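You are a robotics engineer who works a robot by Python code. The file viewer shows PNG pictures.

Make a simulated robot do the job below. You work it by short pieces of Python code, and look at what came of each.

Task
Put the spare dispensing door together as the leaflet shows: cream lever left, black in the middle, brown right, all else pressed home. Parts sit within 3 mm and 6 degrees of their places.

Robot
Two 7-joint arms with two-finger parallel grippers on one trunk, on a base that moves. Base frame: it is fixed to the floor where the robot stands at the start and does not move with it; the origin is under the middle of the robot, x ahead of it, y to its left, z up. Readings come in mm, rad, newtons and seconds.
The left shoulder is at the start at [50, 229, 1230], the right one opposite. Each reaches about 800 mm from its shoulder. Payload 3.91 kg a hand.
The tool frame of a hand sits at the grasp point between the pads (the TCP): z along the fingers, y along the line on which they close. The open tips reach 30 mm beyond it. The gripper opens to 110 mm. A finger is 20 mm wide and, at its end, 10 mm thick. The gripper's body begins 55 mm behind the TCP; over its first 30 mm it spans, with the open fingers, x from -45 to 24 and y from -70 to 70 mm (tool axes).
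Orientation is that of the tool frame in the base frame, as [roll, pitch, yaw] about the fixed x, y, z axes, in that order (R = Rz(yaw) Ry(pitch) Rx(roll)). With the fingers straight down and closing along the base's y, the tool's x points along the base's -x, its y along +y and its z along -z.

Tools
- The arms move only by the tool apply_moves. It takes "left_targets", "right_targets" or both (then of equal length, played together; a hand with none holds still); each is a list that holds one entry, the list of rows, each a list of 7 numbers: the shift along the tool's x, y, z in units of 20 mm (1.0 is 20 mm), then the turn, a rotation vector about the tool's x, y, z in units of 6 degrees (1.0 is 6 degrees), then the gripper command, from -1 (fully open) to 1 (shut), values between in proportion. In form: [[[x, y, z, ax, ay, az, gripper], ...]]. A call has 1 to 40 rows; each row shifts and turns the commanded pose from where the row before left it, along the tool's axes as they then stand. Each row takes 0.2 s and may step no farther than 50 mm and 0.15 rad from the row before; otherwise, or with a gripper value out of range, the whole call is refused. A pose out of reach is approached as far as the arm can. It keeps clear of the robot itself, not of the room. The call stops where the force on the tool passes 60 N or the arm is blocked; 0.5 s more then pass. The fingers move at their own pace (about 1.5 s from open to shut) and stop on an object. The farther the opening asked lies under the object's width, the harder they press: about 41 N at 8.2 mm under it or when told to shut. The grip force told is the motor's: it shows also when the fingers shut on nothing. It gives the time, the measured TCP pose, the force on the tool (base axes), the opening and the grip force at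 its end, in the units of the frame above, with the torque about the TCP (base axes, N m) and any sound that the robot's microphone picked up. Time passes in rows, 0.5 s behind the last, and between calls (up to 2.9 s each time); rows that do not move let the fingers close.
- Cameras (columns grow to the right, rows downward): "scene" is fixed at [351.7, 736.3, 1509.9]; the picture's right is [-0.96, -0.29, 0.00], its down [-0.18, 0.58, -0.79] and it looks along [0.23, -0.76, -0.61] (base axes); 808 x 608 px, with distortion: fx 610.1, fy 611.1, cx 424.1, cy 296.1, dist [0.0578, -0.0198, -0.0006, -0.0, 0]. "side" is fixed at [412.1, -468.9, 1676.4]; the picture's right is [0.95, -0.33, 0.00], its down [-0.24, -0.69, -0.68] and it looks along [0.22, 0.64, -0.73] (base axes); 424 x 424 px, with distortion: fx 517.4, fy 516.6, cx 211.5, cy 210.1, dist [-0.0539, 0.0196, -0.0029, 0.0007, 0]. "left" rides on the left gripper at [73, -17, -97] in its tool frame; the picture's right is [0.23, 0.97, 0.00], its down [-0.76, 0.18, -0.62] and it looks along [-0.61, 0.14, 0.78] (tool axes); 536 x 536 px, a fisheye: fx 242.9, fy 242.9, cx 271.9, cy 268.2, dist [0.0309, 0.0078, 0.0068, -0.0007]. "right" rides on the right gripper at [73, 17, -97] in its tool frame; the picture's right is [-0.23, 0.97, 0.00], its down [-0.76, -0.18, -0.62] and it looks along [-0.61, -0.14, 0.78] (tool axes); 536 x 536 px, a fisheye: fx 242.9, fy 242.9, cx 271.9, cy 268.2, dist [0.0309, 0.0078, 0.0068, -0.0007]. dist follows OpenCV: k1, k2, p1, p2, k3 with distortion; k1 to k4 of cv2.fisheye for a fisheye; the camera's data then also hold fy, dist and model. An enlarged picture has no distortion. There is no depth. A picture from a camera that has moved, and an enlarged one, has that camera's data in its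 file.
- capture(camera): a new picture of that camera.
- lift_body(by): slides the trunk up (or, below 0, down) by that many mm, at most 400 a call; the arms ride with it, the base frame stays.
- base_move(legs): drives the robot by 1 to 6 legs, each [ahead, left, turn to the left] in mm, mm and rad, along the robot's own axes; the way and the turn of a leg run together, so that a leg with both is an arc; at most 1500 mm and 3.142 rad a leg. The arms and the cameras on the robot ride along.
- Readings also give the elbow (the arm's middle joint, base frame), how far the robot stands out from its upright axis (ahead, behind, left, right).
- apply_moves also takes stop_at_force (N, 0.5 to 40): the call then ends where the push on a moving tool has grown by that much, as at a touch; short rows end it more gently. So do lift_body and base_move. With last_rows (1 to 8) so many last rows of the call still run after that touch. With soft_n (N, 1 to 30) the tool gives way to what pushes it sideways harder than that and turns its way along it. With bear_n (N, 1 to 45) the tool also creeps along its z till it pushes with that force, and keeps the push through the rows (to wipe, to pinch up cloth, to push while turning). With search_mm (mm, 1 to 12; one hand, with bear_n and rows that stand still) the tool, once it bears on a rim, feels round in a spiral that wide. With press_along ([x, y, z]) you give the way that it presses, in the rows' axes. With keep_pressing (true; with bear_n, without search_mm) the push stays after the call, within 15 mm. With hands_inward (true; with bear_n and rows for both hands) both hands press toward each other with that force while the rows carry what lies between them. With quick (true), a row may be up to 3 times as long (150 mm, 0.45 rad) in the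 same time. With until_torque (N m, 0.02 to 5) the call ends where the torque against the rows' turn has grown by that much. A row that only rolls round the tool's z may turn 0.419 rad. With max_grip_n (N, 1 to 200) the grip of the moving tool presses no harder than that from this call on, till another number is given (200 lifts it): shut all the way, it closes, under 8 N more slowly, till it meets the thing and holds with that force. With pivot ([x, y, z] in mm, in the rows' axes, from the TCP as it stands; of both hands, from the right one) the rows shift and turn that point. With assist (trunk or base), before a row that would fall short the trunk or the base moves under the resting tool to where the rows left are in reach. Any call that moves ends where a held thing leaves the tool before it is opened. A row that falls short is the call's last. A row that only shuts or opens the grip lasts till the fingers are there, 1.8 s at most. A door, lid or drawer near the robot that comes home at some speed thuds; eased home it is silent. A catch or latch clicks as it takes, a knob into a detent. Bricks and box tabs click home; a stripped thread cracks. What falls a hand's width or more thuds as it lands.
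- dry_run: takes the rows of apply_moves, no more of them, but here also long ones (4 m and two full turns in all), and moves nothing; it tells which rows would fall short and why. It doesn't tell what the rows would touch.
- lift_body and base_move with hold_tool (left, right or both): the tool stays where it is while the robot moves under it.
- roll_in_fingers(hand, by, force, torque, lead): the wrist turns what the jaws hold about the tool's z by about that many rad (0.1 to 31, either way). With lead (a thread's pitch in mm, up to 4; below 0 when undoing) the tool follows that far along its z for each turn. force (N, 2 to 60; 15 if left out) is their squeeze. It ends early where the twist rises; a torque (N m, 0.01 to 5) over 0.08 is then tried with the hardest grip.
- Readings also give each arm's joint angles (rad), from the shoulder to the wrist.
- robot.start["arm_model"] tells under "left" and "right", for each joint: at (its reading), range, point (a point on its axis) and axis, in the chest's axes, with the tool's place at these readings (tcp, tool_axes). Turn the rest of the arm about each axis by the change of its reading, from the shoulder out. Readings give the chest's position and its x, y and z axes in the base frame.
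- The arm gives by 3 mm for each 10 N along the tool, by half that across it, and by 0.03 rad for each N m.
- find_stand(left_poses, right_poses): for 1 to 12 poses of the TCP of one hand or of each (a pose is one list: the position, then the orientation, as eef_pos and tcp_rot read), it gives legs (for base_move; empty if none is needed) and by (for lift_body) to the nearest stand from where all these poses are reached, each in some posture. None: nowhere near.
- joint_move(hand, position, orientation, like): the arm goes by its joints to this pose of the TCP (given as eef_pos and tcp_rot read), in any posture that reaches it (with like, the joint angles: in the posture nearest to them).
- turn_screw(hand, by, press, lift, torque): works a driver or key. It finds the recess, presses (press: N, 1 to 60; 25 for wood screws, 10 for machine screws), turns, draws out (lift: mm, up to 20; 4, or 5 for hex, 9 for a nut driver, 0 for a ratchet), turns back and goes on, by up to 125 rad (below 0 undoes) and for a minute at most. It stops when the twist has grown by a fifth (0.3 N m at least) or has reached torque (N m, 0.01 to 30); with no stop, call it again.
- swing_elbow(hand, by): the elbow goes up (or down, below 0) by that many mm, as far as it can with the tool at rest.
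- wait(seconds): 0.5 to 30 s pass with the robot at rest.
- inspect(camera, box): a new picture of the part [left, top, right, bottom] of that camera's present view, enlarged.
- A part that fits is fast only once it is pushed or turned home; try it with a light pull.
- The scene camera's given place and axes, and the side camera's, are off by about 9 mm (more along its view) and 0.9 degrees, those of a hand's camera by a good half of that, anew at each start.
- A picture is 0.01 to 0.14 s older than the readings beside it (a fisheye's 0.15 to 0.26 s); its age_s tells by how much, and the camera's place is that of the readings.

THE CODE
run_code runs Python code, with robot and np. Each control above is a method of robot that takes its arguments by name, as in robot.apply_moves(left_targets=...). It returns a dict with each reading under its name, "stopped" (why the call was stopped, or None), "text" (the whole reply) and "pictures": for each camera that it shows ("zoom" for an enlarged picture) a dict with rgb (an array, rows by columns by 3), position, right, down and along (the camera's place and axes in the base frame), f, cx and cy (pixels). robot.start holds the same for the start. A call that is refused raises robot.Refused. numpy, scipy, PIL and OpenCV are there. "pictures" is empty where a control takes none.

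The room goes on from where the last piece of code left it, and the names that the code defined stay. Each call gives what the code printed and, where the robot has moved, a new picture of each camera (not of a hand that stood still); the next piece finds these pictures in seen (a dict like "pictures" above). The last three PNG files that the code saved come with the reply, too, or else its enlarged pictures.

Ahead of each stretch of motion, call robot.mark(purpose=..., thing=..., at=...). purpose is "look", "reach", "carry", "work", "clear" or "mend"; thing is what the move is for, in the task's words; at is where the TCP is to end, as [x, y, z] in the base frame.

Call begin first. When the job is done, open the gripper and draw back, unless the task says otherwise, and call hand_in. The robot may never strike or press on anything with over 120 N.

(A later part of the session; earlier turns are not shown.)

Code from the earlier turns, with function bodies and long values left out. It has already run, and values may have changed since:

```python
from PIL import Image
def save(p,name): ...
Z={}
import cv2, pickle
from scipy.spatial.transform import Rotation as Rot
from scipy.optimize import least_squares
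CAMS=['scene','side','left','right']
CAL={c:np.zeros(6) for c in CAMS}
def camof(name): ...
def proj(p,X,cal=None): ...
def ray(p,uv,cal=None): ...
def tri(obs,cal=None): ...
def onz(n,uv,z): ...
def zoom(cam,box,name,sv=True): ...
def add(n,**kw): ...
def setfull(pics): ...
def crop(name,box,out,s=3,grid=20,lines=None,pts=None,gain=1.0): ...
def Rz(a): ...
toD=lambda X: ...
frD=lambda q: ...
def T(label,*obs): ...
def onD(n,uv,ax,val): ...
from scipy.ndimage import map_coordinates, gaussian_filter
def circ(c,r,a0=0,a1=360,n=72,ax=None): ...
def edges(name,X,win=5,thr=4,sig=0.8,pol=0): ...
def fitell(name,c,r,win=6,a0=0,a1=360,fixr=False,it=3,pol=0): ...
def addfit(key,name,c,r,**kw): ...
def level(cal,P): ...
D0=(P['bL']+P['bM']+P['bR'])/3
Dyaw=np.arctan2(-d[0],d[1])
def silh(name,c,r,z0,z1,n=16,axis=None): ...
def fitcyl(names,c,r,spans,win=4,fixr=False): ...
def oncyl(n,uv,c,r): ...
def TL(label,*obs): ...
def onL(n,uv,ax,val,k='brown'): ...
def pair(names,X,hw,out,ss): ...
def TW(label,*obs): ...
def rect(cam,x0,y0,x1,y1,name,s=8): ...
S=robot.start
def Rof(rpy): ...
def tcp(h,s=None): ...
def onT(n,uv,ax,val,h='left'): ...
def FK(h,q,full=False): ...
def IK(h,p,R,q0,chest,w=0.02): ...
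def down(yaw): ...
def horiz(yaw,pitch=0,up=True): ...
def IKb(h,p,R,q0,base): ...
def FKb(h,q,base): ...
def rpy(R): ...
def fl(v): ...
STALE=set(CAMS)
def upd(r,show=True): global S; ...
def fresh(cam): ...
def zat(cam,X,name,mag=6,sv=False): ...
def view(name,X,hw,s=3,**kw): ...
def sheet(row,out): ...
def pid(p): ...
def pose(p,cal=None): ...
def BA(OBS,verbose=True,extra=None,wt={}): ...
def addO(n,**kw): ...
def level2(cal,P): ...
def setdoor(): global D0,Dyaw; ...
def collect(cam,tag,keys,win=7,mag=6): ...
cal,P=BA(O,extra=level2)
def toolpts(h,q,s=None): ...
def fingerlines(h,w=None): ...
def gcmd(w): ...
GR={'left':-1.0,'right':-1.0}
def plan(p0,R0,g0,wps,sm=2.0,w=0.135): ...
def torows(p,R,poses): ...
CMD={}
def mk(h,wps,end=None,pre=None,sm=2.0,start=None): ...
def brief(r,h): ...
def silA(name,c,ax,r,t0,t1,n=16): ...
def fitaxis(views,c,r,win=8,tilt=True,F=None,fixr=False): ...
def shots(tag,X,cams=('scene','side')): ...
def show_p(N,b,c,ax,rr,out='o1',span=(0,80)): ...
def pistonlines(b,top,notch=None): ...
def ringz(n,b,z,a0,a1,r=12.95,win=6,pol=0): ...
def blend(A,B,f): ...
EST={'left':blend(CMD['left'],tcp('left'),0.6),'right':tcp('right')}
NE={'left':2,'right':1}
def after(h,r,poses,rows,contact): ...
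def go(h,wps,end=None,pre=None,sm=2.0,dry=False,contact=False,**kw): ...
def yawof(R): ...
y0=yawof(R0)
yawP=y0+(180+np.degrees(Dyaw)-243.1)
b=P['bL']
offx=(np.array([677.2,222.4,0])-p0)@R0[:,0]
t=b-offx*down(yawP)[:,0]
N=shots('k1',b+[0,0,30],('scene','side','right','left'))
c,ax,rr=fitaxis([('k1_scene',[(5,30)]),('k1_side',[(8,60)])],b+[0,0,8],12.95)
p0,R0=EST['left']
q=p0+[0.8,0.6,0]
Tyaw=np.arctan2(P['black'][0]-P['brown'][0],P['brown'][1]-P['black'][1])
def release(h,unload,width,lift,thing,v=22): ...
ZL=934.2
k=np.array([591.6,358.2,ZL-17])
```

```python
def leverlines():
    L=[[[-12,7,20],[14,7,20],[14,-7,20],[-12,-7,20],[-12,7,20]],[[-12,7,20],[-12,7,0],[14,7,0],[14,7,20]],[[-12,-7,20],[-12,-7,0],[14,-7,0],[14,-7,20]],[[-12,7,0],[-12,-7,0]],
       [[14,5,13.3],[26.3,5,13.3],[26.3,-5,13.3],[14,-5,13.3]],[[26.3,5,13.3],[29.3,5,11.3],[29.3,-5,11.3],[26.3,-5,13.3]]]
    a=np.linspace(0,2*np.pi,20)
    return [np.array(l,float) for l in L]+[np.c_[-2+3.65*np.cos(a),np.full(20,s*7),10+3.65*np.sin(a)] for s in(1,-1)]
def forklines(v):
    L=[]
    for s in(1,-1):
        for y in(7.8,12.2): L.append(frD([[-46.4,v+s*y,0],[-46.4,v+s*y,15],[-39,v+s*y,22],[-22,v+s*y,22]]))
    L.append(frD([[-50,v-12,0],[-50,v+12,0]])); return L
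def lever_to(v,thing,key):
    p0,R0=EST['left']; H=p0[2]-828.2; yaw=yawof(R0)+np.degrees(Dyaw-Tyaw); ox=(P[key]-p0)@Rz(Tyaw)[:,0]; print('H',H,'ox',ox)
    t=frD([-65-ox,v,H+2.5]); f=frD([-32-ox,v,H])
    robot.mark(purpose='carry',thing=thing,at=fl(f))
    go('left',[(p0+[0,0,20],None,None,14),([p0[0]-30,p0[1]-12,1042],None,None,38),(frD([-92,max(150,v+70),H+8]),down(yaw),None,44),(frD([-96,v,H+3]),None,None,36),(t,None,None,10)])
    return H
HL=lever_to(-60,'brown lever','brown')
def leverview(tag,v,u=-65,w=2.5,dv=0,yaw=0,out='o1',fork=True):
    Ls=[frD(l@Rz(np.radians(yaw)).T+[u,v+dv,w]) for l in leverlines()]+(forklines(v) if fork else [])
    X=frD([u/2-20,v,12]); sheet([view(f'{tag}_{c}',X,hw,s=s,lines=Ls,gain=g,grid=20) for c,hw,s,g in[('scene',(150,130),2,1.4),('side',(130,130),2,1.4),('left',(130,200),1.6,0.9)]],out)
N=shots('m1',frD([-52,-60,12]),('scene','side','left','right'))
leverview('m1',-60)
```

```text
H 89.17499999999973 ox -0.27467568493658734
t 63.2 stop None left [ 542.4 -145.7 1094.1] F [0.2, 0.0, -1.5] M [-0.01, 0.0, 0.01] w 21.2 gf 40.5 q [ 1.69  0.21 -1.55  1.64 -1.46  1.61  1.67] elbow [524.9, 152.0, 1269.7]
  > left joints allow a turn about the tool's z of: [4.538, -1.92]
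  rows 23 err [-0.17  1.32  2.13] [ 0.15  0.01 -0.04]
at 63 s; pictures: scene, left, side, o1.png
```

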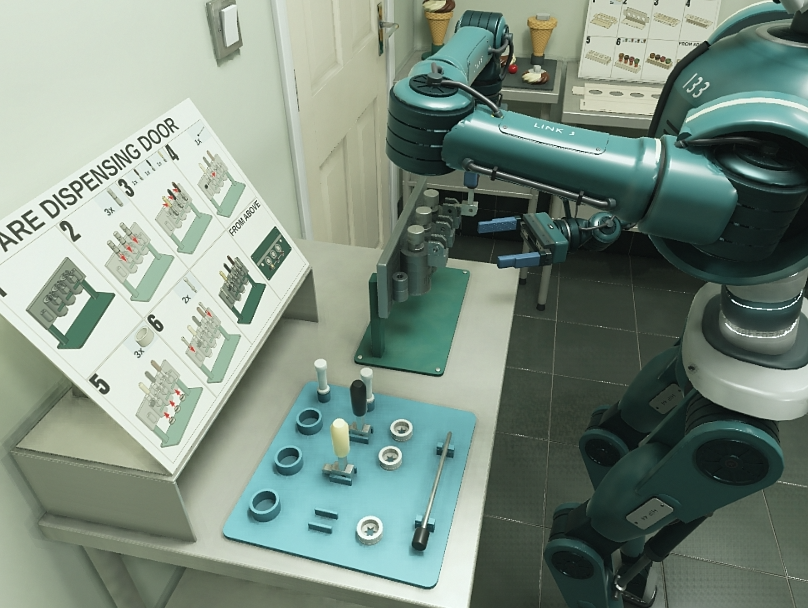

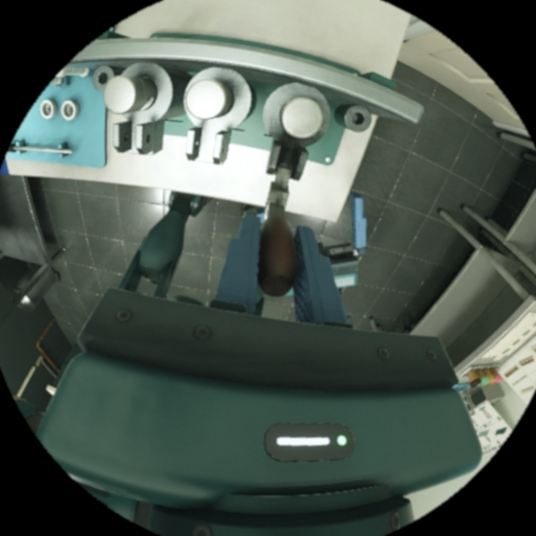

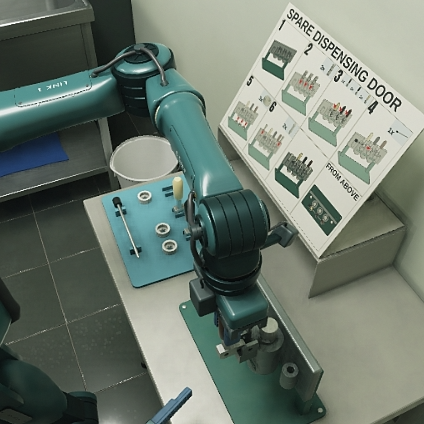

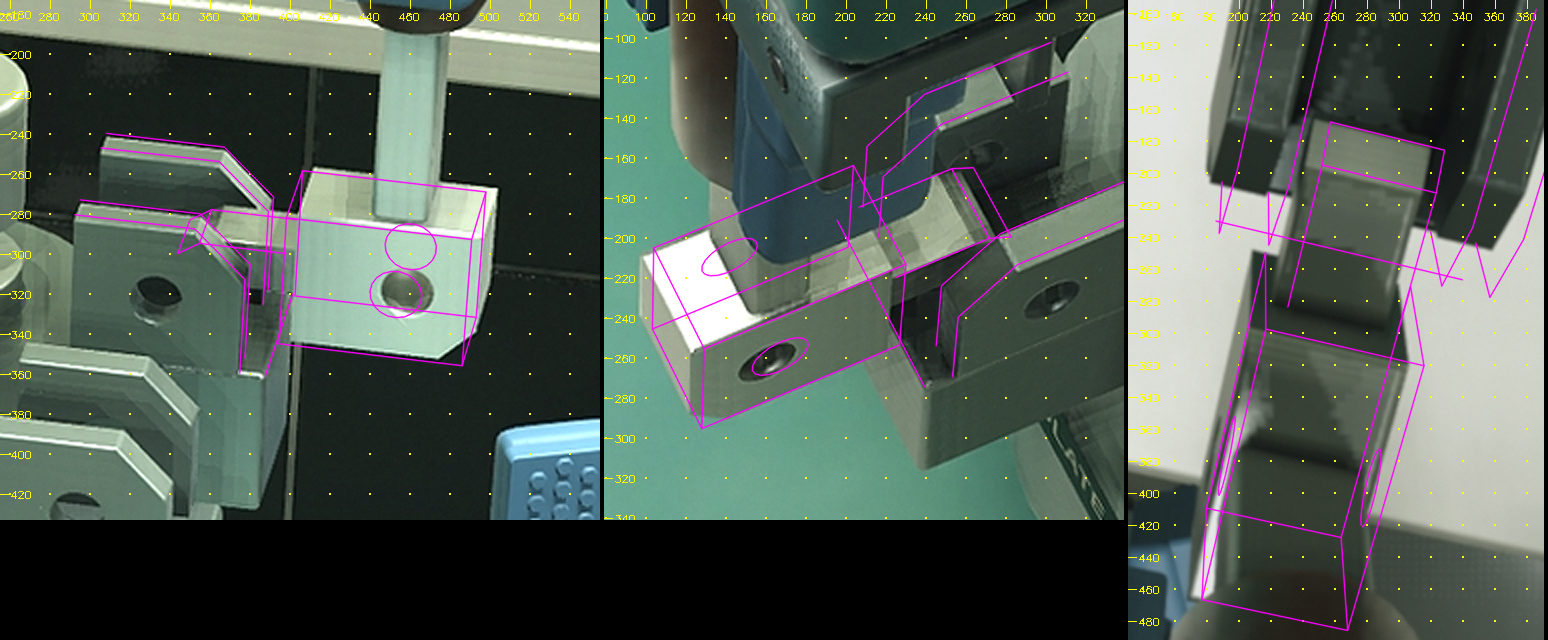

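```python
from scipy.spatial import ConvexHull
class Cv:
    def __init__(s,V,draw=True):
        s.V=np.array(V,float); h=ConvexHull(s.V); s.eq=np.unique(np.round(h.equations,5),axis=0); s.draw=draw; E=[]
        for i,t in enumerate(h.simplices):
            for k,j in enumerate(h.neighbors[i]):
                if j>i and h.equations[i,:3]@h.equations[j,:3]<0.9999:
                    a,b=[t[m] for m in range(3) if m!=k]; E.append((s.V[a],s.V[b],h.equations[i,:3],h.equations[j,:3]))
        s.E=E
def box(x,y,z,**k): return Cv([[a,b,c] for a in x for b in y for c in z],**k)
def prism(prof,y,**k): return Cv([[a,b,c] for a,c in prof for b in y],**k)
def cyl(c,prof,n=36,ax=None,**k): return Cv(np.vstack([circ([0,0,z],r,0,360-360/n,n)@(np.eye(3) if ax is None else ax).T+c for z,r in prof]),**k)
DOOR=[box([24.6,38.5],[-144,144],[-70,20])]
for v in(-60,0,60):
    DOOR+=[cyl([0,v,0],[(0,25),(-75,25)]),box([-50,-20],[v-12.1,v+12.1],[-20,0]),cyl([0,v,0],[(0,12.95),(33.3,12.95),(34.3,12)],draw=False),cyl([0,v,0],[(-75,11),(-84,11),(-85,10)])]
    for s in(1,-1): DOOR.append(prism([(-46.4,0),(-46.4,15),(-39,22),(-22,22),(-22,0)],[v+s*7.8,v+s*12.2]))
for v in(-112,112): DOOR.append(cyl([12.6,v,0],[(-20,11.7),(-60,11.7)]))
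LEVER=[prism([(-12,20),(14,20),(14,0),(-7,0),(-12,5)],[-7,7]),prism([(14,13.3),(26.3,13.3),(29.3,11.3),(29.3,8.7),(26.3,6.7),(14,6.7)],[-5,5]),box([-3.5,3.5],[-5,5],[20,52]),cyl([0,0,0],[(50,8),(55,10.5),(98,10.5),(106,7)],draw=False)]
def HAND(h):
    w=S[h+'_gripper_width']/2
    return [box([-11,11],[s*w,s*(w+10)],[0,30],draw=False) for s in(1,-1)]+[box([-12,12],[s*w,s*(w+17)],[-58,2],draw=False) for s in(1,-1)]+[box([-27,27],[-72,72],[-130,-57],draw=False),box([-47,-25],[-25,25],[-130,-63],draw=False)]
def DP(): return (D0,Rz(Dyaw))
def hidden(o,X,objs):
    m=np.zeros(len(X),bool)
    for parts,(p,R) in objs:
        oo=(o-p)@R; d=(X-p)@R-oo
        for c in parts:
            a=c.eq[:,:3]@oo+c.eq[:,3]+0.12; b=d@c.eq[:,:3].T
            with np.errstate(divide='ignore',invalid='ignore'): t=-a/b
            t0=np.where(b<0,t,-np.inf).max(1); t1=np.where(b>0,t,np.inf).min(1)
            m|=(np.maximum(t0,0)<np.minimum(t1,1))&~((b==0)&(a>0)).any(1)
    return m
def samples(n,parts,T,others,step=1.5):
    o,_=pose(Z[n]); oo=(o-T[0])@T[1]; Q=[];Dv=[]
    for c in parts:
        if not c.draw: continue
        for a,b,n1,n2 in c.E:
            f1,f2=n1@(oo-a)>0,n2@(oo-a)>0
            if f1!=f2 or (f1 and n1@n2<0.87):
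                L=np.linalg.norm(b-a); m=max(1,int(L/step)); Q+=list(a+np.outer((np.arange(m)+.5)/m,b-a)); Dv+=[(b-a)/L]*m
    Q=np.array(Q);Dv=np.array(Dv); X=Q@T[1].T+T[0]; uv=proj(Z[n],X); H,W=Z[n]['rgb'].shape[:2]
    k=(uv[:,0]>4)&(uv[:,0]<W-4)&(uv[:,1]>4)&(uv[:,1]<H-4); Q,Dv,X=Q[k],Dv[k],X[k]
    k=~hidden(o,X,[(parts,T)]+others); return Q[k],Dv[k]
def search(n,X,Dw,win):
    p=Z[n]
    if '_g' not in p: p['_g']=gaussian_filter(np.log(p['rgb'].astype(float)+25),(.9,.9,0))
    uv=proj(p,X); t=proj(p,X+Dw*.5)-uv; t/=np.linalg.norm(t,axis=1)[:,None]; nr=np.c_[t[:,1],-t[:,0]]
    s=np.arange(-win-1,win+1.01,.5); v=0
    for dt in(-1.5,0,1.5):
        q=uv[:,None]+s[None,:,None]*nr[:,None]+dt*t[:,None]
        v=v+np.stack([map_coordinates(p['_g'][:,:,c],[q[...,1],q[...,0]],order=1,mode='nearest') for c in range(3)],2)/3
    g=np.linalg.norm(v[:,2:]-v[:,:-2],axis=2); s=s[1:-1]; k=np.argmax(g*np.exp(-.5*(s/(win*1.2))**2),1); i=np.arange(len(k))
    ok=(k>0)&(k<len(s)-1)&(g[i,k]>0.025); k=np.clip(k,1,len(s)-2); a,b,c=g[i,k-1],g[i,k],g[i,k+1]
    ss=s[k]+.5*np.clip(.5*(a-c)/np.minimum(a-2*b+c,-1e-9),-1,1); return ok,uv+ss[:,None]*nr,nr
def fitpose(views,parts,T,others,sig=(3,3,3,.03,.03,.05),wins=(10,6,4,2.5),step=1.5):
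    x=np.zeros(6); TT=lambda x:(T[0]+T[1]@x[:3],T[1]@Rot.from_rotvec(x[3:]).as_matrix())
    for win in wins:
        Dt=[]; p,R=TT(x)
        for n in views:
            Q,Dv=samples(n,parts,(p,R),others,step)
            if len(Q)<3: continue
            ok,E,Nn=search(n,Q@R.T+p,Dv@R.T,win); Dt.append((n,Q[ok],E[ok],Nn[ok]))
        def res(x):
            p,R=TT(x); return [((proj(Z[n],Q@R.T+p)-E)*Nn).sum(1) for n,Q,E,Nn in Dt]
        x=least_squares(lambda x:np.r_[np.concatenate(res(x)),x/np.array(sig)],x,loss='cauchy',f_scale=max(win/4,.8),x_scale=[1,1,1,.02,.02,.02]).x
    print('  pose fit',[(d[0],len(e),round(float(np.median(np.abs(e))),2)) for d,e in zip(Dt,res(x))]); return TT(x)
def reloc(n,others=[],parts=None,wins=(24,14,8,4,2.5)):
    """correct a hand picture's camera pose from the door's edges"""
    p=Z[n]; pose(p); CAL.pop(p['_id'],None)
    T=fitpose([n],DOOR if parts is None else parts,DP(),others,sig=(3,3,3,.005,.005,.005),wins=wins,step=2)
    o,R=pose(p); G=DP()[1]@T[1].T; o2=G@(o-T[0])+D0; R2=G@R
    CAL[p['_id']]=np.r_[p['_R'].T@(o2-np.array(p['position'])),Rot.from_matrix(p['_R'].T@R2).as_rotvec()]-CAL[p['cam']]
    print('  reloc',n,'door seemed at',(T[0]-D0)@Rz(Dyaw),np.degrees(Rot.from_matrix(DP()[1].T@T[1]).as_rotvec()))
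def overlay(n,objs,X,hw,s,gain=1.3,grid=0):
    u,v=proj(Z[n],X)[0]; l,t=max(int(u)-hw[0],0),max(int(v)-hw[1],0); c=crop(n,[l,t,int(u)+hw[0],int(v)+hw[1]],None,s=s,gain=gain,grid=grid)
    for i,(parts,T) in enumerate(objs):
        if not any(q.draw for q in parts): continue
        Q,_=samples(n,parts,T,objs[:i]+objs[i+1:],1.0)
        if len(Q):
            for q in (proj(Z[n],Q@T[1].T+T[0])-[l,t]+.5)*s-.5: cv2.circle(c,(int(q[0]*16),int(q[1]*16)),14,[(255,0,255),(255,140,0),(0,255,255),(255,0,0)][i%4],-1,cv2.LINE_AA,4)
    return c
def inD(T): return (T[0]-D0)@Rz(Dyaw),np.degrees(Rot.from_matrix(Rz(Dyaw).T@T[1]).as_rotvec())
def measure_lever(tag,v,u,w,cams=('scene','side','left'),placed=[],hand=True):
    T=(frD([u,v,w]),Rz(Dyaw)); hd=([(HAND('left'),tcp('left'))] if hand else [])+placed
    for c in cams:
        if c in('left','right'): reloc(f'{tag}_{c}',[(LEVER,T)]+hd)
    T=fitpose([f'{tag}_{c}' for c in cams],LEVER,T,[(DOOR,DP())]+hd); q,a=inD(T); print('LEVER',q-[0,v,0],a)
    X=frD([u/2-20,v,12]); lay={'scene':((150,130),1.8,1.4),'side':((130,130),1.8,1.4),'left':((150,220),1.4,1.1),'right':((220,180),1.4,1.4)}
    sheet([overlay(f'{tag}_{c}',[(DOOR,DP()),(LEVER,T)]+hd,X,*lay[c]) for c in cams],'o1'); return q,a
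q,a=measure_lever('m1',-60,-66,2.5,('scene','side','left','right'))
```

```text
pose fit [('m1_left', 119, 0.64)]
  reloc m1_left door seemed at [3.65 0.23 5.16] [-2.63 -9.36 -1.03]
  pose fit [('m1_right', 310, 0.67)]
  reloc m1_right door seemed at [-0.01  1.78 -1.31] [0.11 1.93 0.34]
  pose fit [('m1_scene', 176, 1.04), ('m1_side', 100, 1.39), ('m1_left', 150, 1.42), ('m1_right', 94, 1.02)]
LEVER [-66.08  -0.23   2.35] [ 0.88 -1.18  0.26]
at 63 s; pictures: none, as the robot has not moved
```

```python
def fitpose(views,parts,T,others,sig=(3,3,3,.02,.02,.04),wins=(10,6,4,2.5),step=1.5,x0=None):
    x=np.zeros(6) if x0 is None else np.array(x0,float); TT=lambda x:(T[0]+T[1]@x[:3],T[1]@Rot.from_rotvec(x[3:]).as_matrix())
    for win in wins:
        Dt=[]; p,R=TT(x)
        for n in views:
            Q,Dv=samples(n,parts,(p,R),others,step)
            if len(Q)<3: continue
            ok,E,Nn=search(n,Q@R.T+p,Dv@R.T,win); Dt.append((n,Q[ok],E[ok],Nn[ok]))
        def res(x):
            p,R=TT(x); return [((proj(Z[n],Q@R.T+p)-E)*Nn).sum(1) for n,Q,E,Nn in Dt]
        fs=max(win/4,.8)
        def f(x):
            e=np.concatenate(res(x)); return np.r_[np.sign(e)*np.sqrt(np.log1p((e/fs)**2))/2,x/np.array(sig)]
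        x=least_squares(f,x,x_scale=[1,1,1,.02,.02,.02]).x
    print('  pose fit',[(d[0],len(e),round(float(np.median(np.abs(e))),2)) for d,e in zip(Dt,res(x))]); return TT(x)
def sheet(row,out):
    H=max(r.shape[0] for r in row); im=np.hstack([np.pad(r,((0,H-r.shape[0]),(0,4),(0,0))) for r in row])
    if im.shape[1]>1990: im=cv2.resize(im,None,fx=1990/im.shape[1],fy=1990/im.shape[1],interpolation=cv2.INTER_AREA)
    Image.fromarray(im).save(out+'.png')
q,a=measure_lever('m1',-60,-66,2.5,('scene','side','left','right'))
sheet([crop('m1_left',[0,0,536,536],None,s=2,gain=1.3,grid=20)],'o2')
```

```text
pose fit [('m1_left', 124, 1.6)]
  reloc m1_left door seemed at [1.7  1.19 0.53] [ 0.26  0.04 -0.11]
  pose fit [('m1_right', 344, 0.58)]
  reloc m1_right door seemed at [-0.83  0.5  -0.76] [ 0.13  0.27 -0.11]
  pose fit [('m1_scene', 190, 0.53), ('m1_side', 98, 1.45), ('m1_left', 190, 0.74), ('m1_right', 124, 0.76)]
LEVER [-66.73  -0.06   3.44] [-0.82  0.19  0.1 ]
at 63 s; pictures: o1.png, o2.png
```

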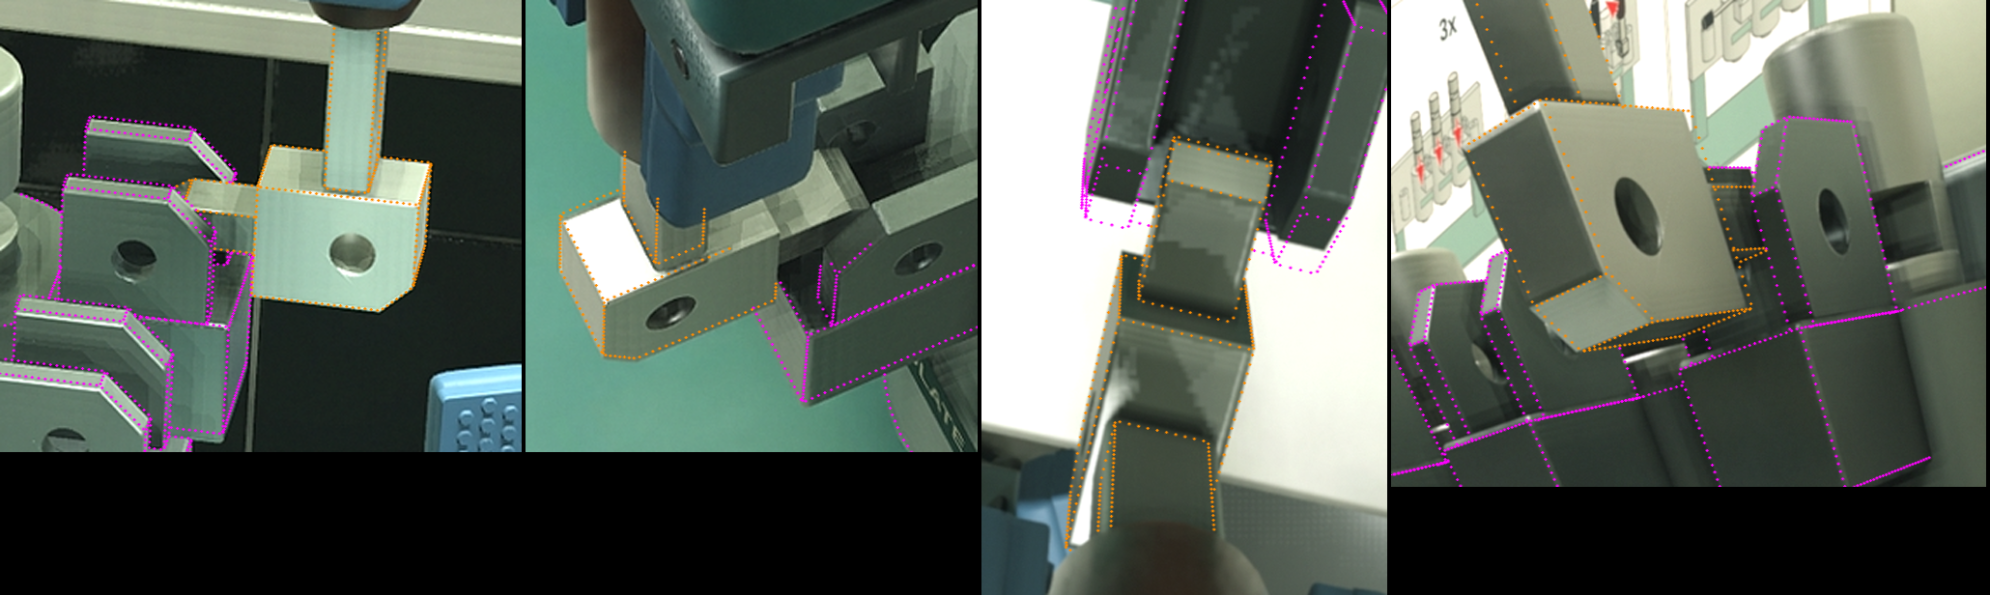

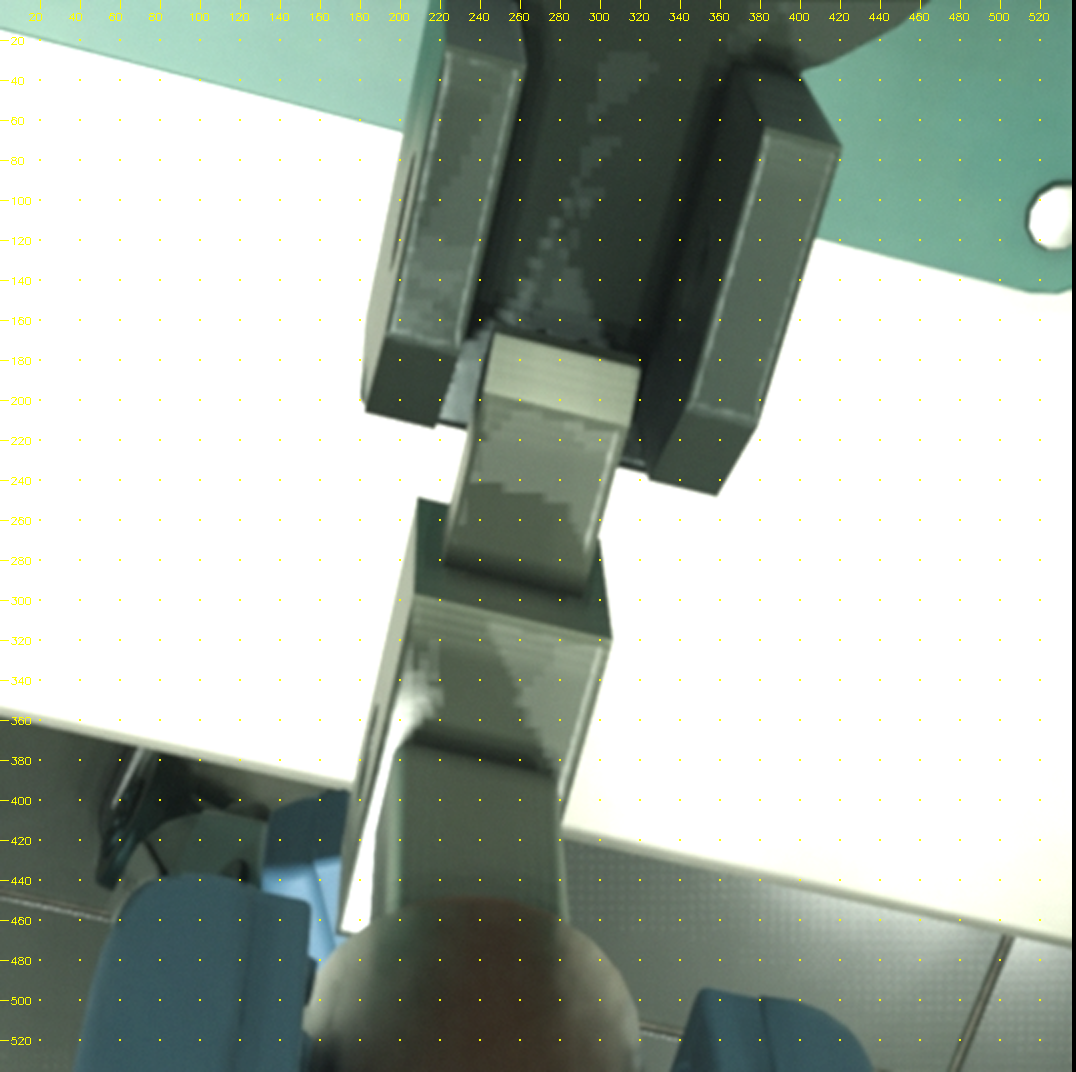

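```python
def pnp(n,pts):
    p=Z[n]; pose(p)
    def f(x):
        cal=dict(CAL); cal[p['_id']]=x; return np.r_[np.concatenate([proj(p,X,cal)[0]-uv for X,uv in pts]),x/np.array([3,3,3,.005,.005,.005])]
    s=least_squares(f,np.zeros(6),x_scale=[1,1,1,.005,.005,.005]); CAL[p['_id']]=s.x; print(s.x[:3],np.degrees(s.x[3:]),s.fun[:-6])
v=-60
pnp('m1_left',[(frD([-39,v+12.2,22]),(195,166)),(frD([-46.4,v+12.2,15]),(183,205)),(frD([-46.4,v+7.8,15]),(217,213)),(frD([-46.4,v-7.8,15]),(325,239)),(frD([-39,v-12.2,22]),(377,212)),(frD([-46.4,v-12.2,15]),(358,247)),(frD([-22,v+12.2,22]),(222,24)),(frD([-22,v-12.2,22]),(420,73))])
for w in (23.4,): print(onD('m1_left',(207,298),2,w),onD('m1_left',(306,319),2,w),onD('m1_left',(241,195),2,w-6.7),onD('m1_left',(316,213),2,w-6.7),onD('m1_left',(209,249),2,w-20))
T=fitpose(['m1_scene','m1_left','m1_right'],LEVER,(frD([-66.7,-60,3.4]),Rz(Dyaw)),[(DOOR,DP()),(HAND('left'),tcp('left'))]); print(inD(T))
T=fitpose(['m1_scene','m1_side'],LEVER,(frD([-66.7,-60,3.4]),Rz(Dyaw)),[(DOOR,DP())]); print(inD(T))
sheet([overlay('m1_left',[(DOOR,DP()),(LEVER,T)],frD([-52,-60,12]),(200,268),1.8,1.2),overlay('m1_side',[(DOOR,DP()),(LEVER,T)],frD([-52,-60,12]),(130,130),3.5,1.2)],'o1')
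```

```text
[1.57 1.1  0.95] [-0.77 -0.37 -0.04] [ 0.22  0.29  1.49  2.06 -1.16  1.51  0.28  1.51 -0.53 -1.78 -2.33  0.74  3.49 -2.33 -1.75 -1.42]
[-54.91 -52.97  23.4 ] [-54.69 -66.89  23.4 ] [-42.64 -54.82  16.7 ] [-42.63 -65.29  16.7 ] [-54.99 -53.08   3.4 ]
  pose fit [('m1_scene', 194, 0.65), ('m1_left', 166, 1.08), ('m1_right', 159, 0.71)]
(array([-66.84, -59.72,   3.5 ]), array([-0.29,  0.18, -0.82]))
  pose fit [('m1_scene', 192, 0.52), ('m1_side', 152, 0.66)]
(array([-66.72, -60.36,   3.07]), array([-0.96,  0.06, -0.51]))
at 63 s; pictures: o1.png
```

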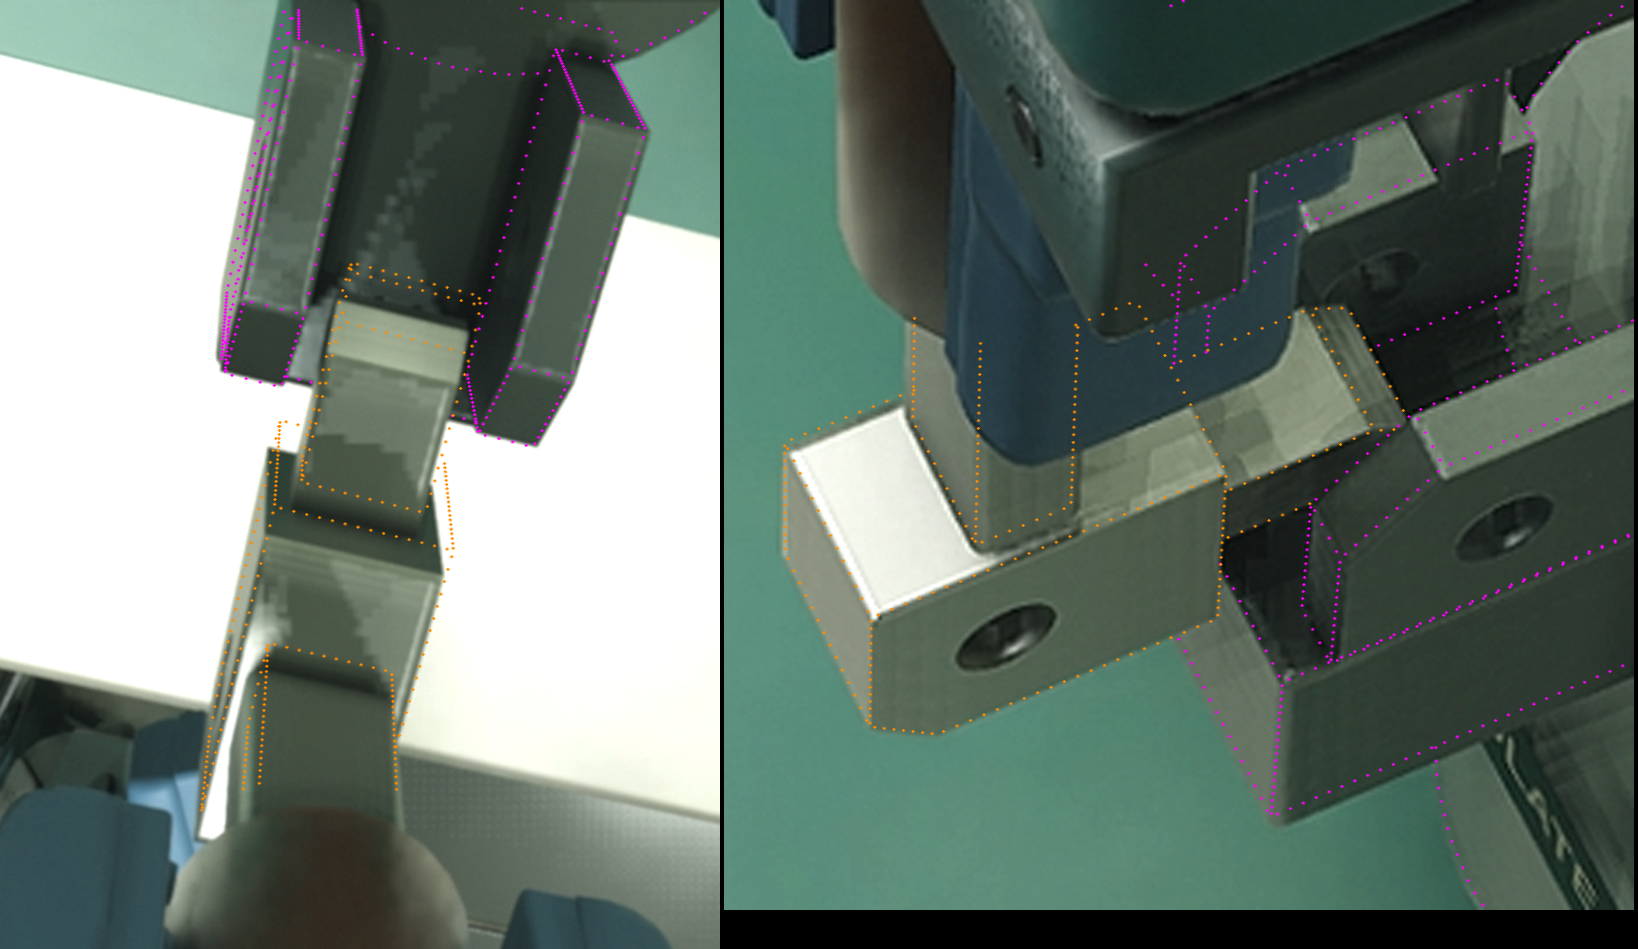

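```python
STALE.update(CAMS)
N=shots('m2',frD([-52,-60,12]),('scene','side','left','right'))
print(Z['m1_left']['position'],Z['m2_left']['position'],Z['m2_left']['age_s'])
r=robot.capture(camera='left'); print(r['clock'],r['left_eef_pos'],r['left_tcp_rot'])
q,a=measure_lever('m2',-60,-66,3,('scene','side','left','right'))
```

```text
[ 613.2 -122.2 1191.1] [ 613.2 -122.2 1191.1] 0.23
Traceback (most recent call last):
  File "code47", line 5, in <module>
    r=robot.capture(camera='left'); print(r['clock'],r['left_eef_pos'],r['left_tcp_rot'])
                                          ~^^^^^^^^^
KeyError: 'clock'
at 63 s; pictures: 248_zoom.png, 250_zoom.png, 252_zoom.png
```

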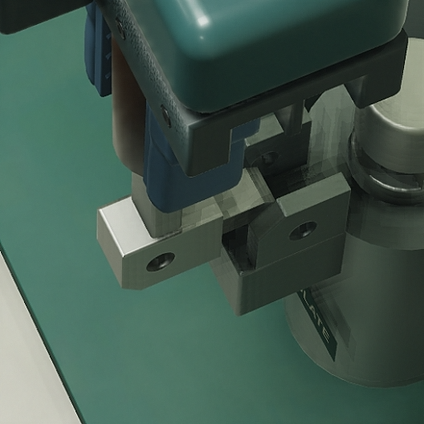

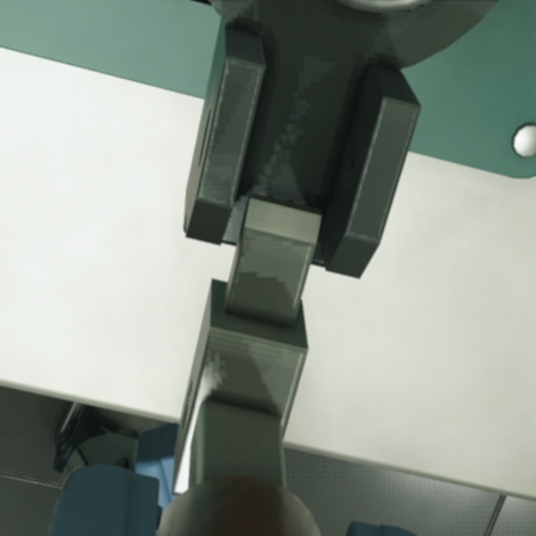

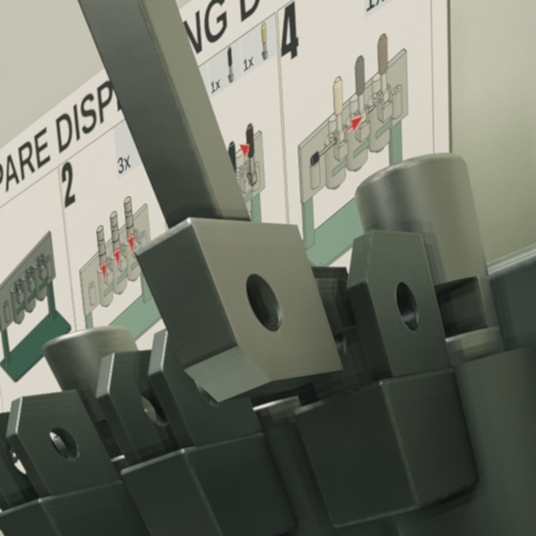

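```python
def dD(q): return Rz(Dyaw)@np.array(q,float)
def hold(h,n=1): return [55*(1-GR[h])]*n
def lever_in(u,dv,w,thing,yaw=0):
    p0,R0=EST['left']; R1=Rz(np.radians(-yaw))@R0
    at=lambda uu,ww:p0+dD([uu-u,-dv,ww-w])
    robot.mark(purpose='carry',thing=thing,at=fl(at(-32,0)))
    return go('left',[(at(u+4,min(w,2.5)),R1,None,4),(at(-48,0.7),None,None,5),(at(-32,0.5),None,None,4),(at(-32,-0.6),None,None,2)],end=[0],sm=1,stop_at_force=8,contact=True)
r=lever_in(-66.4,0,3.2,'brown lever',-0.4)
N=shots('m3',frD([-34,-60,12]),('scene','side','left','right'))
q,a=measure_lever('m3',-60,-32,0,('scene','side','left','right'))
```

```text
t 65.6 stop None left [ 575.8 -143.1 1091.4] F [-2.7, -0.4, 2.5] M [0.0, 0.08, -0.02] w 21.2 gf 41.3 q [ 1.68  0.21 -1.56  1.52 -1.47  1.61  1.56] elbow [528.0, 150.9, 1266.9]
  > left joints allow a turn about the tool's z of: [4.538, -1.396]
  rows 11 err [-0.99  0.5   2.7 ] [0.09 0.18 0.03]
  pose fit [('m3_left', 135, 0.99)]
  reloc m3_left door seemed at [1.87 2.72 0.26] [-0.22  0.03  0.34]
  pose fit [('m3_right', 334, 0.49)]
  reloc m3_right door seemed at [-0.27  1.2  -0.68] [ 0.1  -0.01  0.12]
  pose fit [('m3_scene', 61, 1.06), ('m3_side', 58, 1.44), ('m3_left', 69, 1.05), ('m3_right', 56, 0.82)]
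LEVER [-31.73   0.63  -1.02] [ 0.59 -2.72 -2.04]
at 66 s; pictures: scene, right, left, side, o1.png
```

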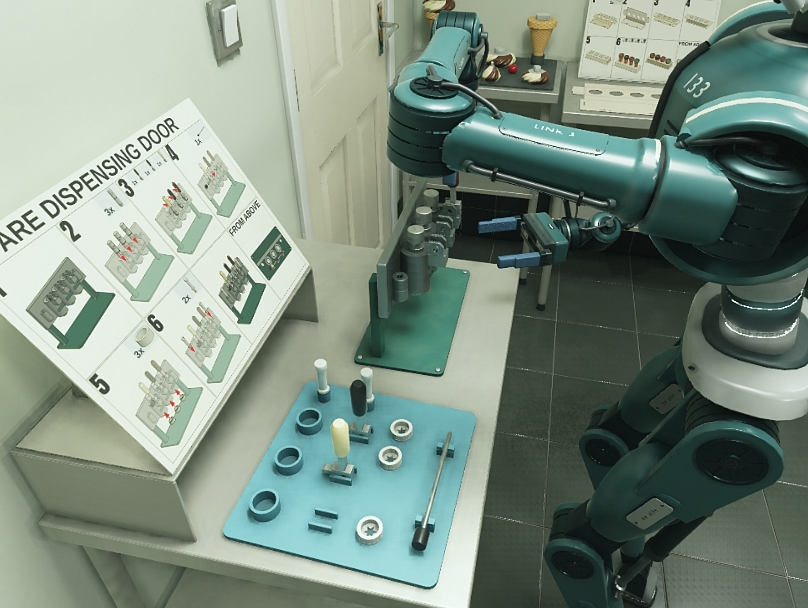

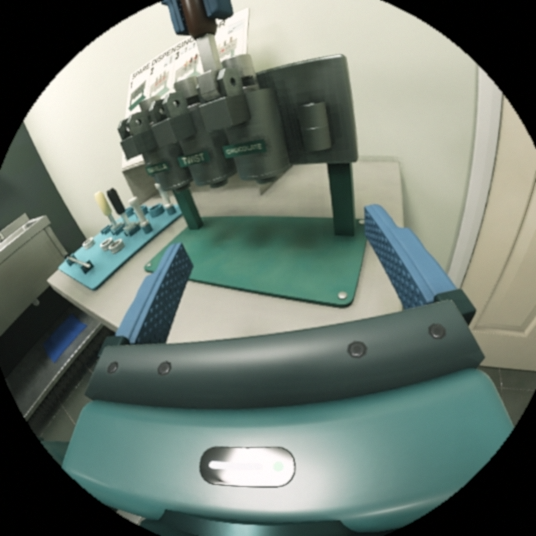

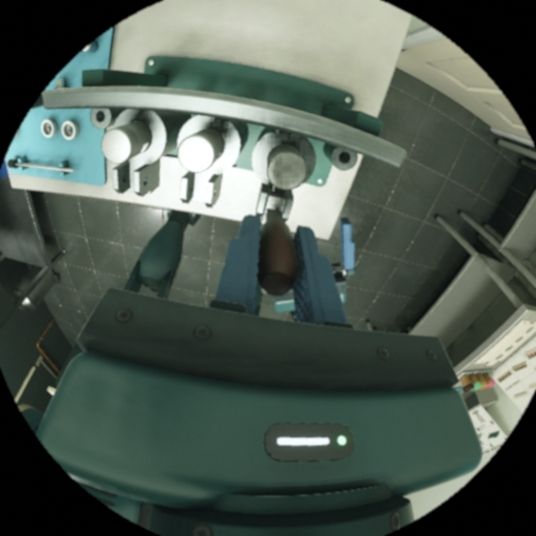

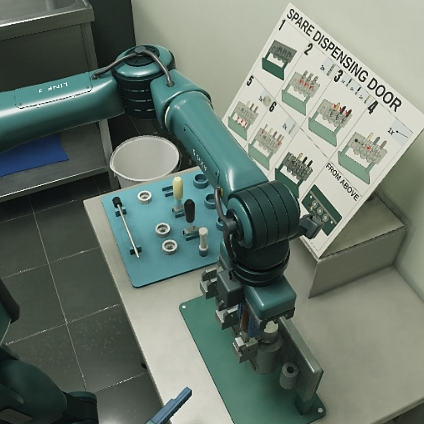

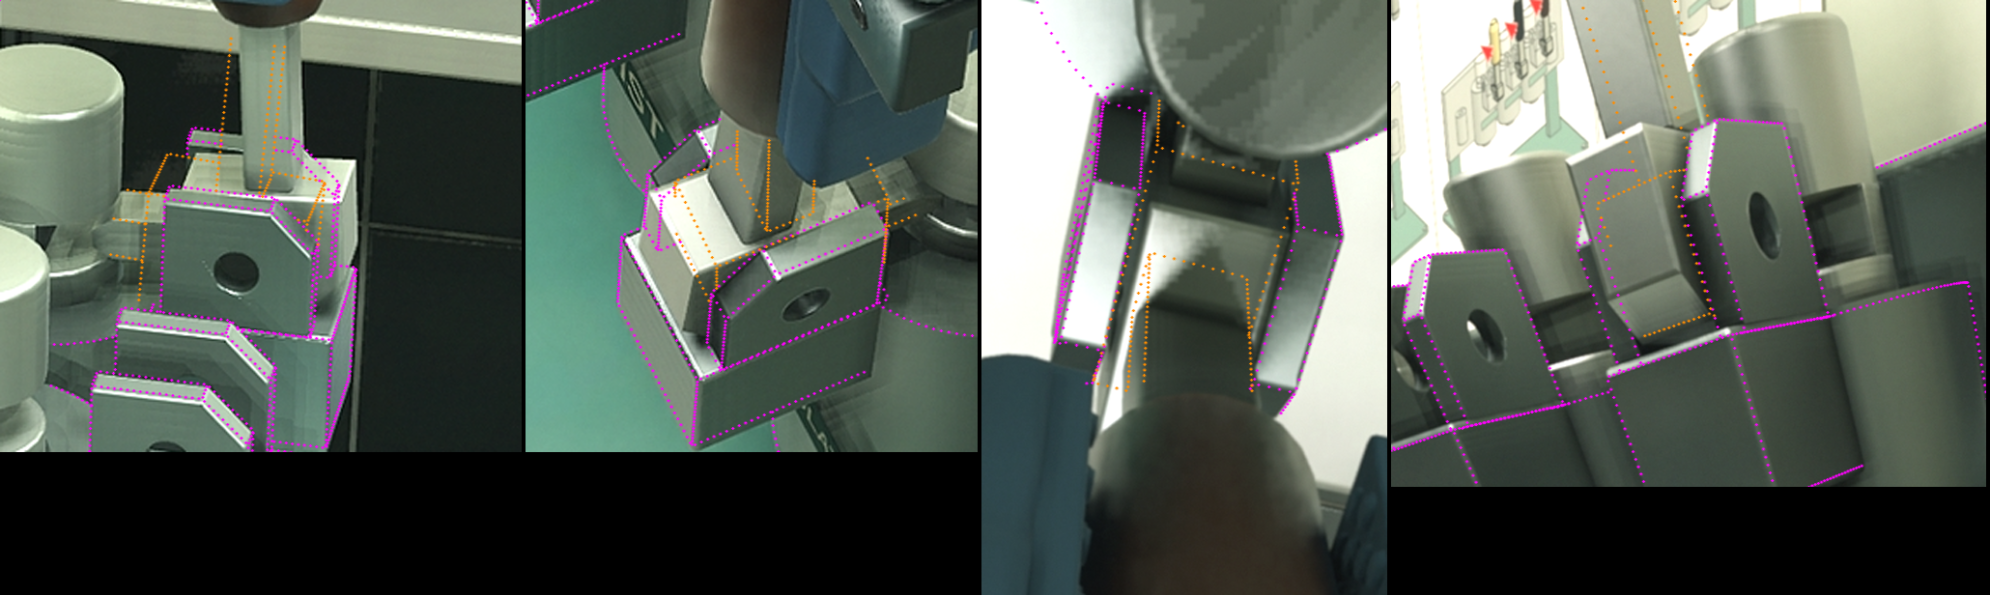

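```python
def Ry(d): return Rot.from_euler('y',np.radians(d)).as_matrix()
hd=[(HAND('left'),tcp('left'))]
T=fitpose(['m3_scene','m3_side','m3_right','m3_left'],LEVER,(frD([-38,-60,1.5]),Rz(Dyaw)@Ry(4)),[(DOOR,DP())]+hd,sig=(3,1,3,.02,.06,.03)); print(inD(T))
sheet([overlay('m3_scene',[(DOOR,DP()),(LEVER,T)]+hd,frD([-22,-60,15]),(130,110),3.5,1.6),overlay('m3_right',[(DOOR,DP()),(LEVER,T)]+hd,frD([-28,-60,15]),(170,150),2.6,1.6)],'o1')
sheet([view('m3_scene',frD([-12,-60,10]),(70,60),s=6,gain=1.8,grid=10),view('m3_side',frD([-12,-60,10]),(70,60),s=6,gain=1.8,grid=10)],'o2')
```

```text
pose fit [('m3_scene', 147, 0.99), ('m3_side', 96, 0.73), ('m3_right', 97, 1.02), ('m3_left', 140, 0.86)]
(array([-39.02, -60.44,   1.16]), array([ 0.84,  4.22, -0.13]))
at 66 s; pictures: o1.png, o2.png
```

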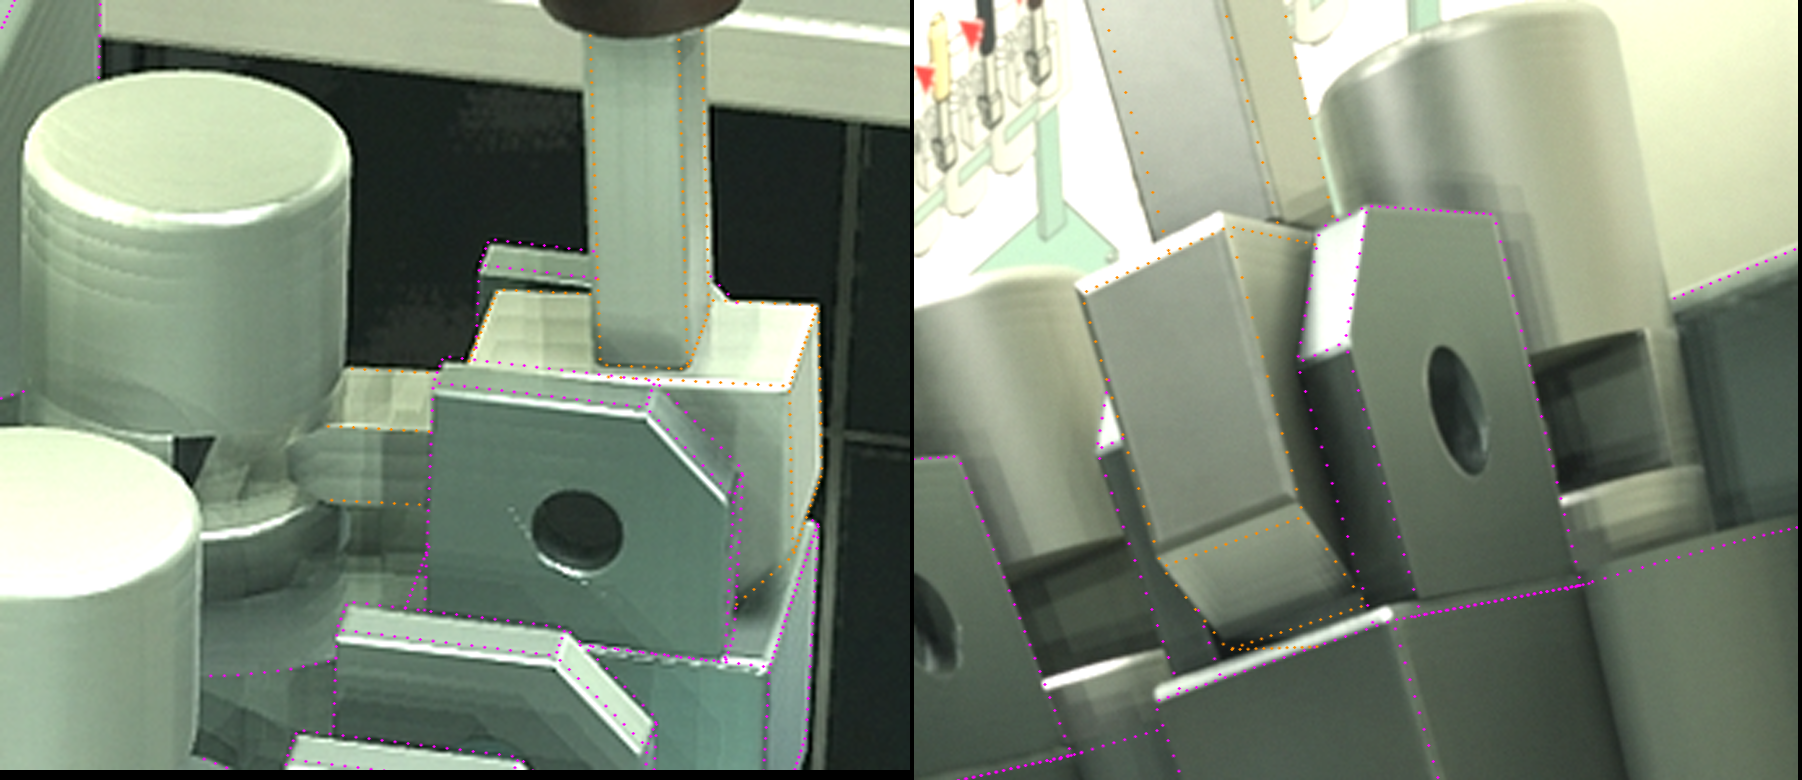

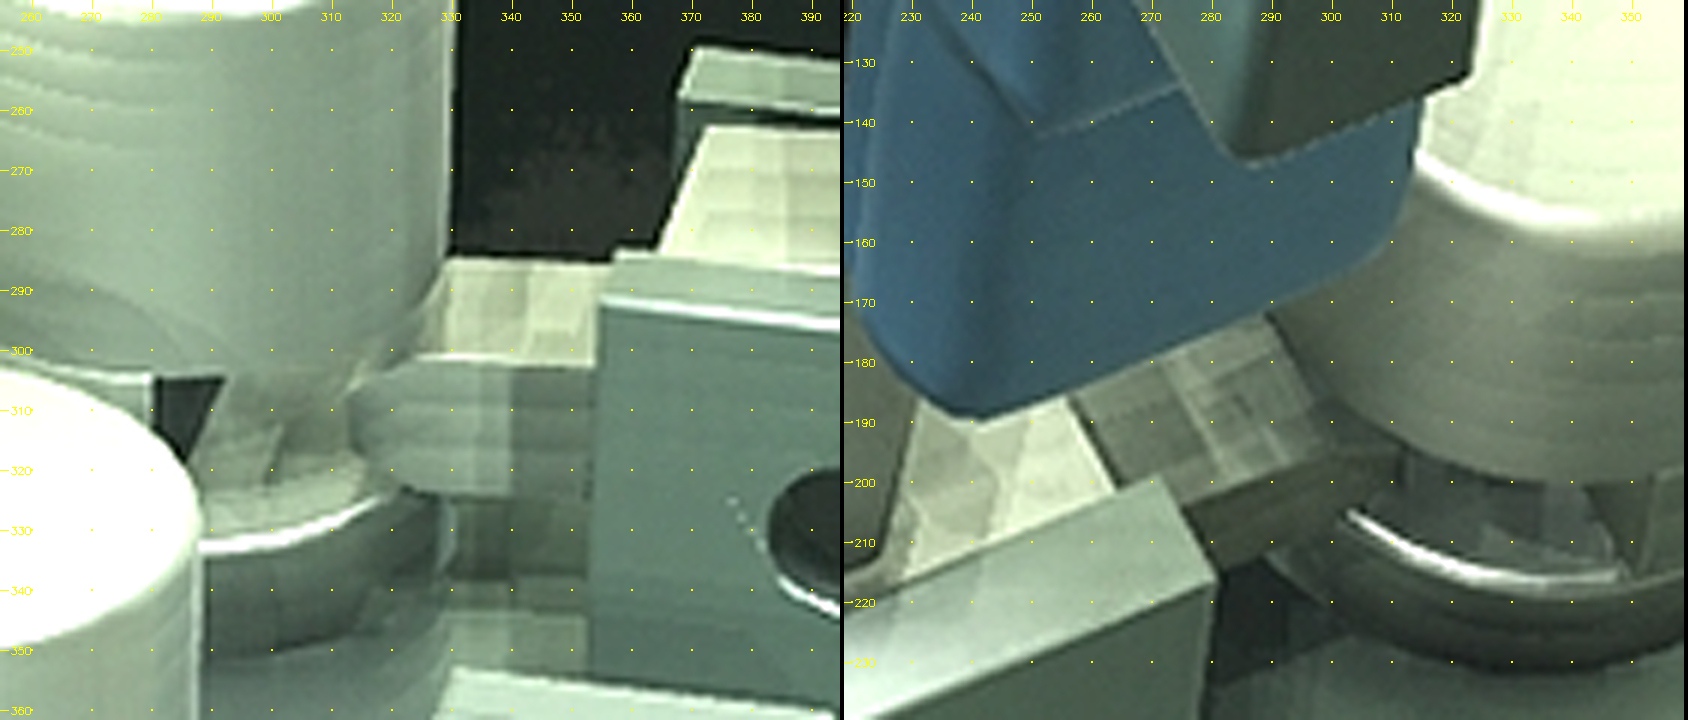

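```python
p0,R0=EST['left']
robot.mark(purpose='mend',thing='brown lever',at=fl(p0+[0,0,3]))
r=go('left',[(p0+[0,0,3],None,None,3)],end=[0,0],sm=1,contact=True)
def measure_lever(tag,v,u,w,pitch=0,cams=('scene','side','left','right'),placed=[],hand=True):
    T=(frD([u,v,w]),Rz(Dyaw)@Ry(pitch)); hd=([(HAND('left'),tcp('left'))] if hand else [])+placed
    for c in cams:
        if c in('left','right'): reloc(f'{tag}_{c}',[(LEVER,T)]+hd)
    T=fitpose([f'{tag}_{c}' for c in cams],LEVER,T,[(DOOR,DP())]+hd,sig=(3,2,3,.02,.05,.03),wins=(14,10,6,4,2.5)); q,a=inD(T); print('LEVER',q-[0,v,0],a)
    X=frD([u/2-14,v,12]); lay={'scene':((150,130),1.8,1.4),'side':((130,130),1.8,1.4),'left':((150,220),1.4,1.1),'right':((200,180),1.4,1.4)}
    sheet([overlay(f'{tag}_{c}',[(DOOR,DP()),(LEVER,T)]+hd,X,*lay[c]) for c in cams],'o1'); return q,a
N=shots('m4',frD([-34,-60,12]),('scene','side','left','right'))
q,a=measure_lever('m4',-60,-37,1.3,3)
```

```text
t 66.5 stop None left [ 577.5 -143.7 1091.9] F [0.2, 0.7, -0.9] M [0.0, 0.03, -0.01] w 21.2 gf 40.7 q [ 1.68  0.21 -1.56  1.52 -1.47  1.61  1.57] elbow [527.4, 151.9, 1265.7]
  > left joints allow a turn about the tool's z of: [4.538, -1.396]
  rows 4 err [ 0.71 -0.1   0.2 ] [ 0.   -0.06  0.08]
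  pose fit [('m4_left', 147, 1.23)]
  reloc m4_left door seemed at [2.44 1.38 1.63] [-0.49 -0.02  0.32]
  pose fit [('m4_right', 331, 0.49)]
  reloc m4_right door seemed at [-0.48  1.16 -0.53] [0.1  0.   0.15]
  pose fit [('m4_scene', 154, 0.76), ('m4_side', 105, 0.52), ('m4_left', 128, 1.13), ('m4_right', 115, 0.81)]
LEVER [-37.64  -0.3    2.78] [-0.04  4.34  0.07]
at 67 s; pictures: scene, right, side, o1.png
```

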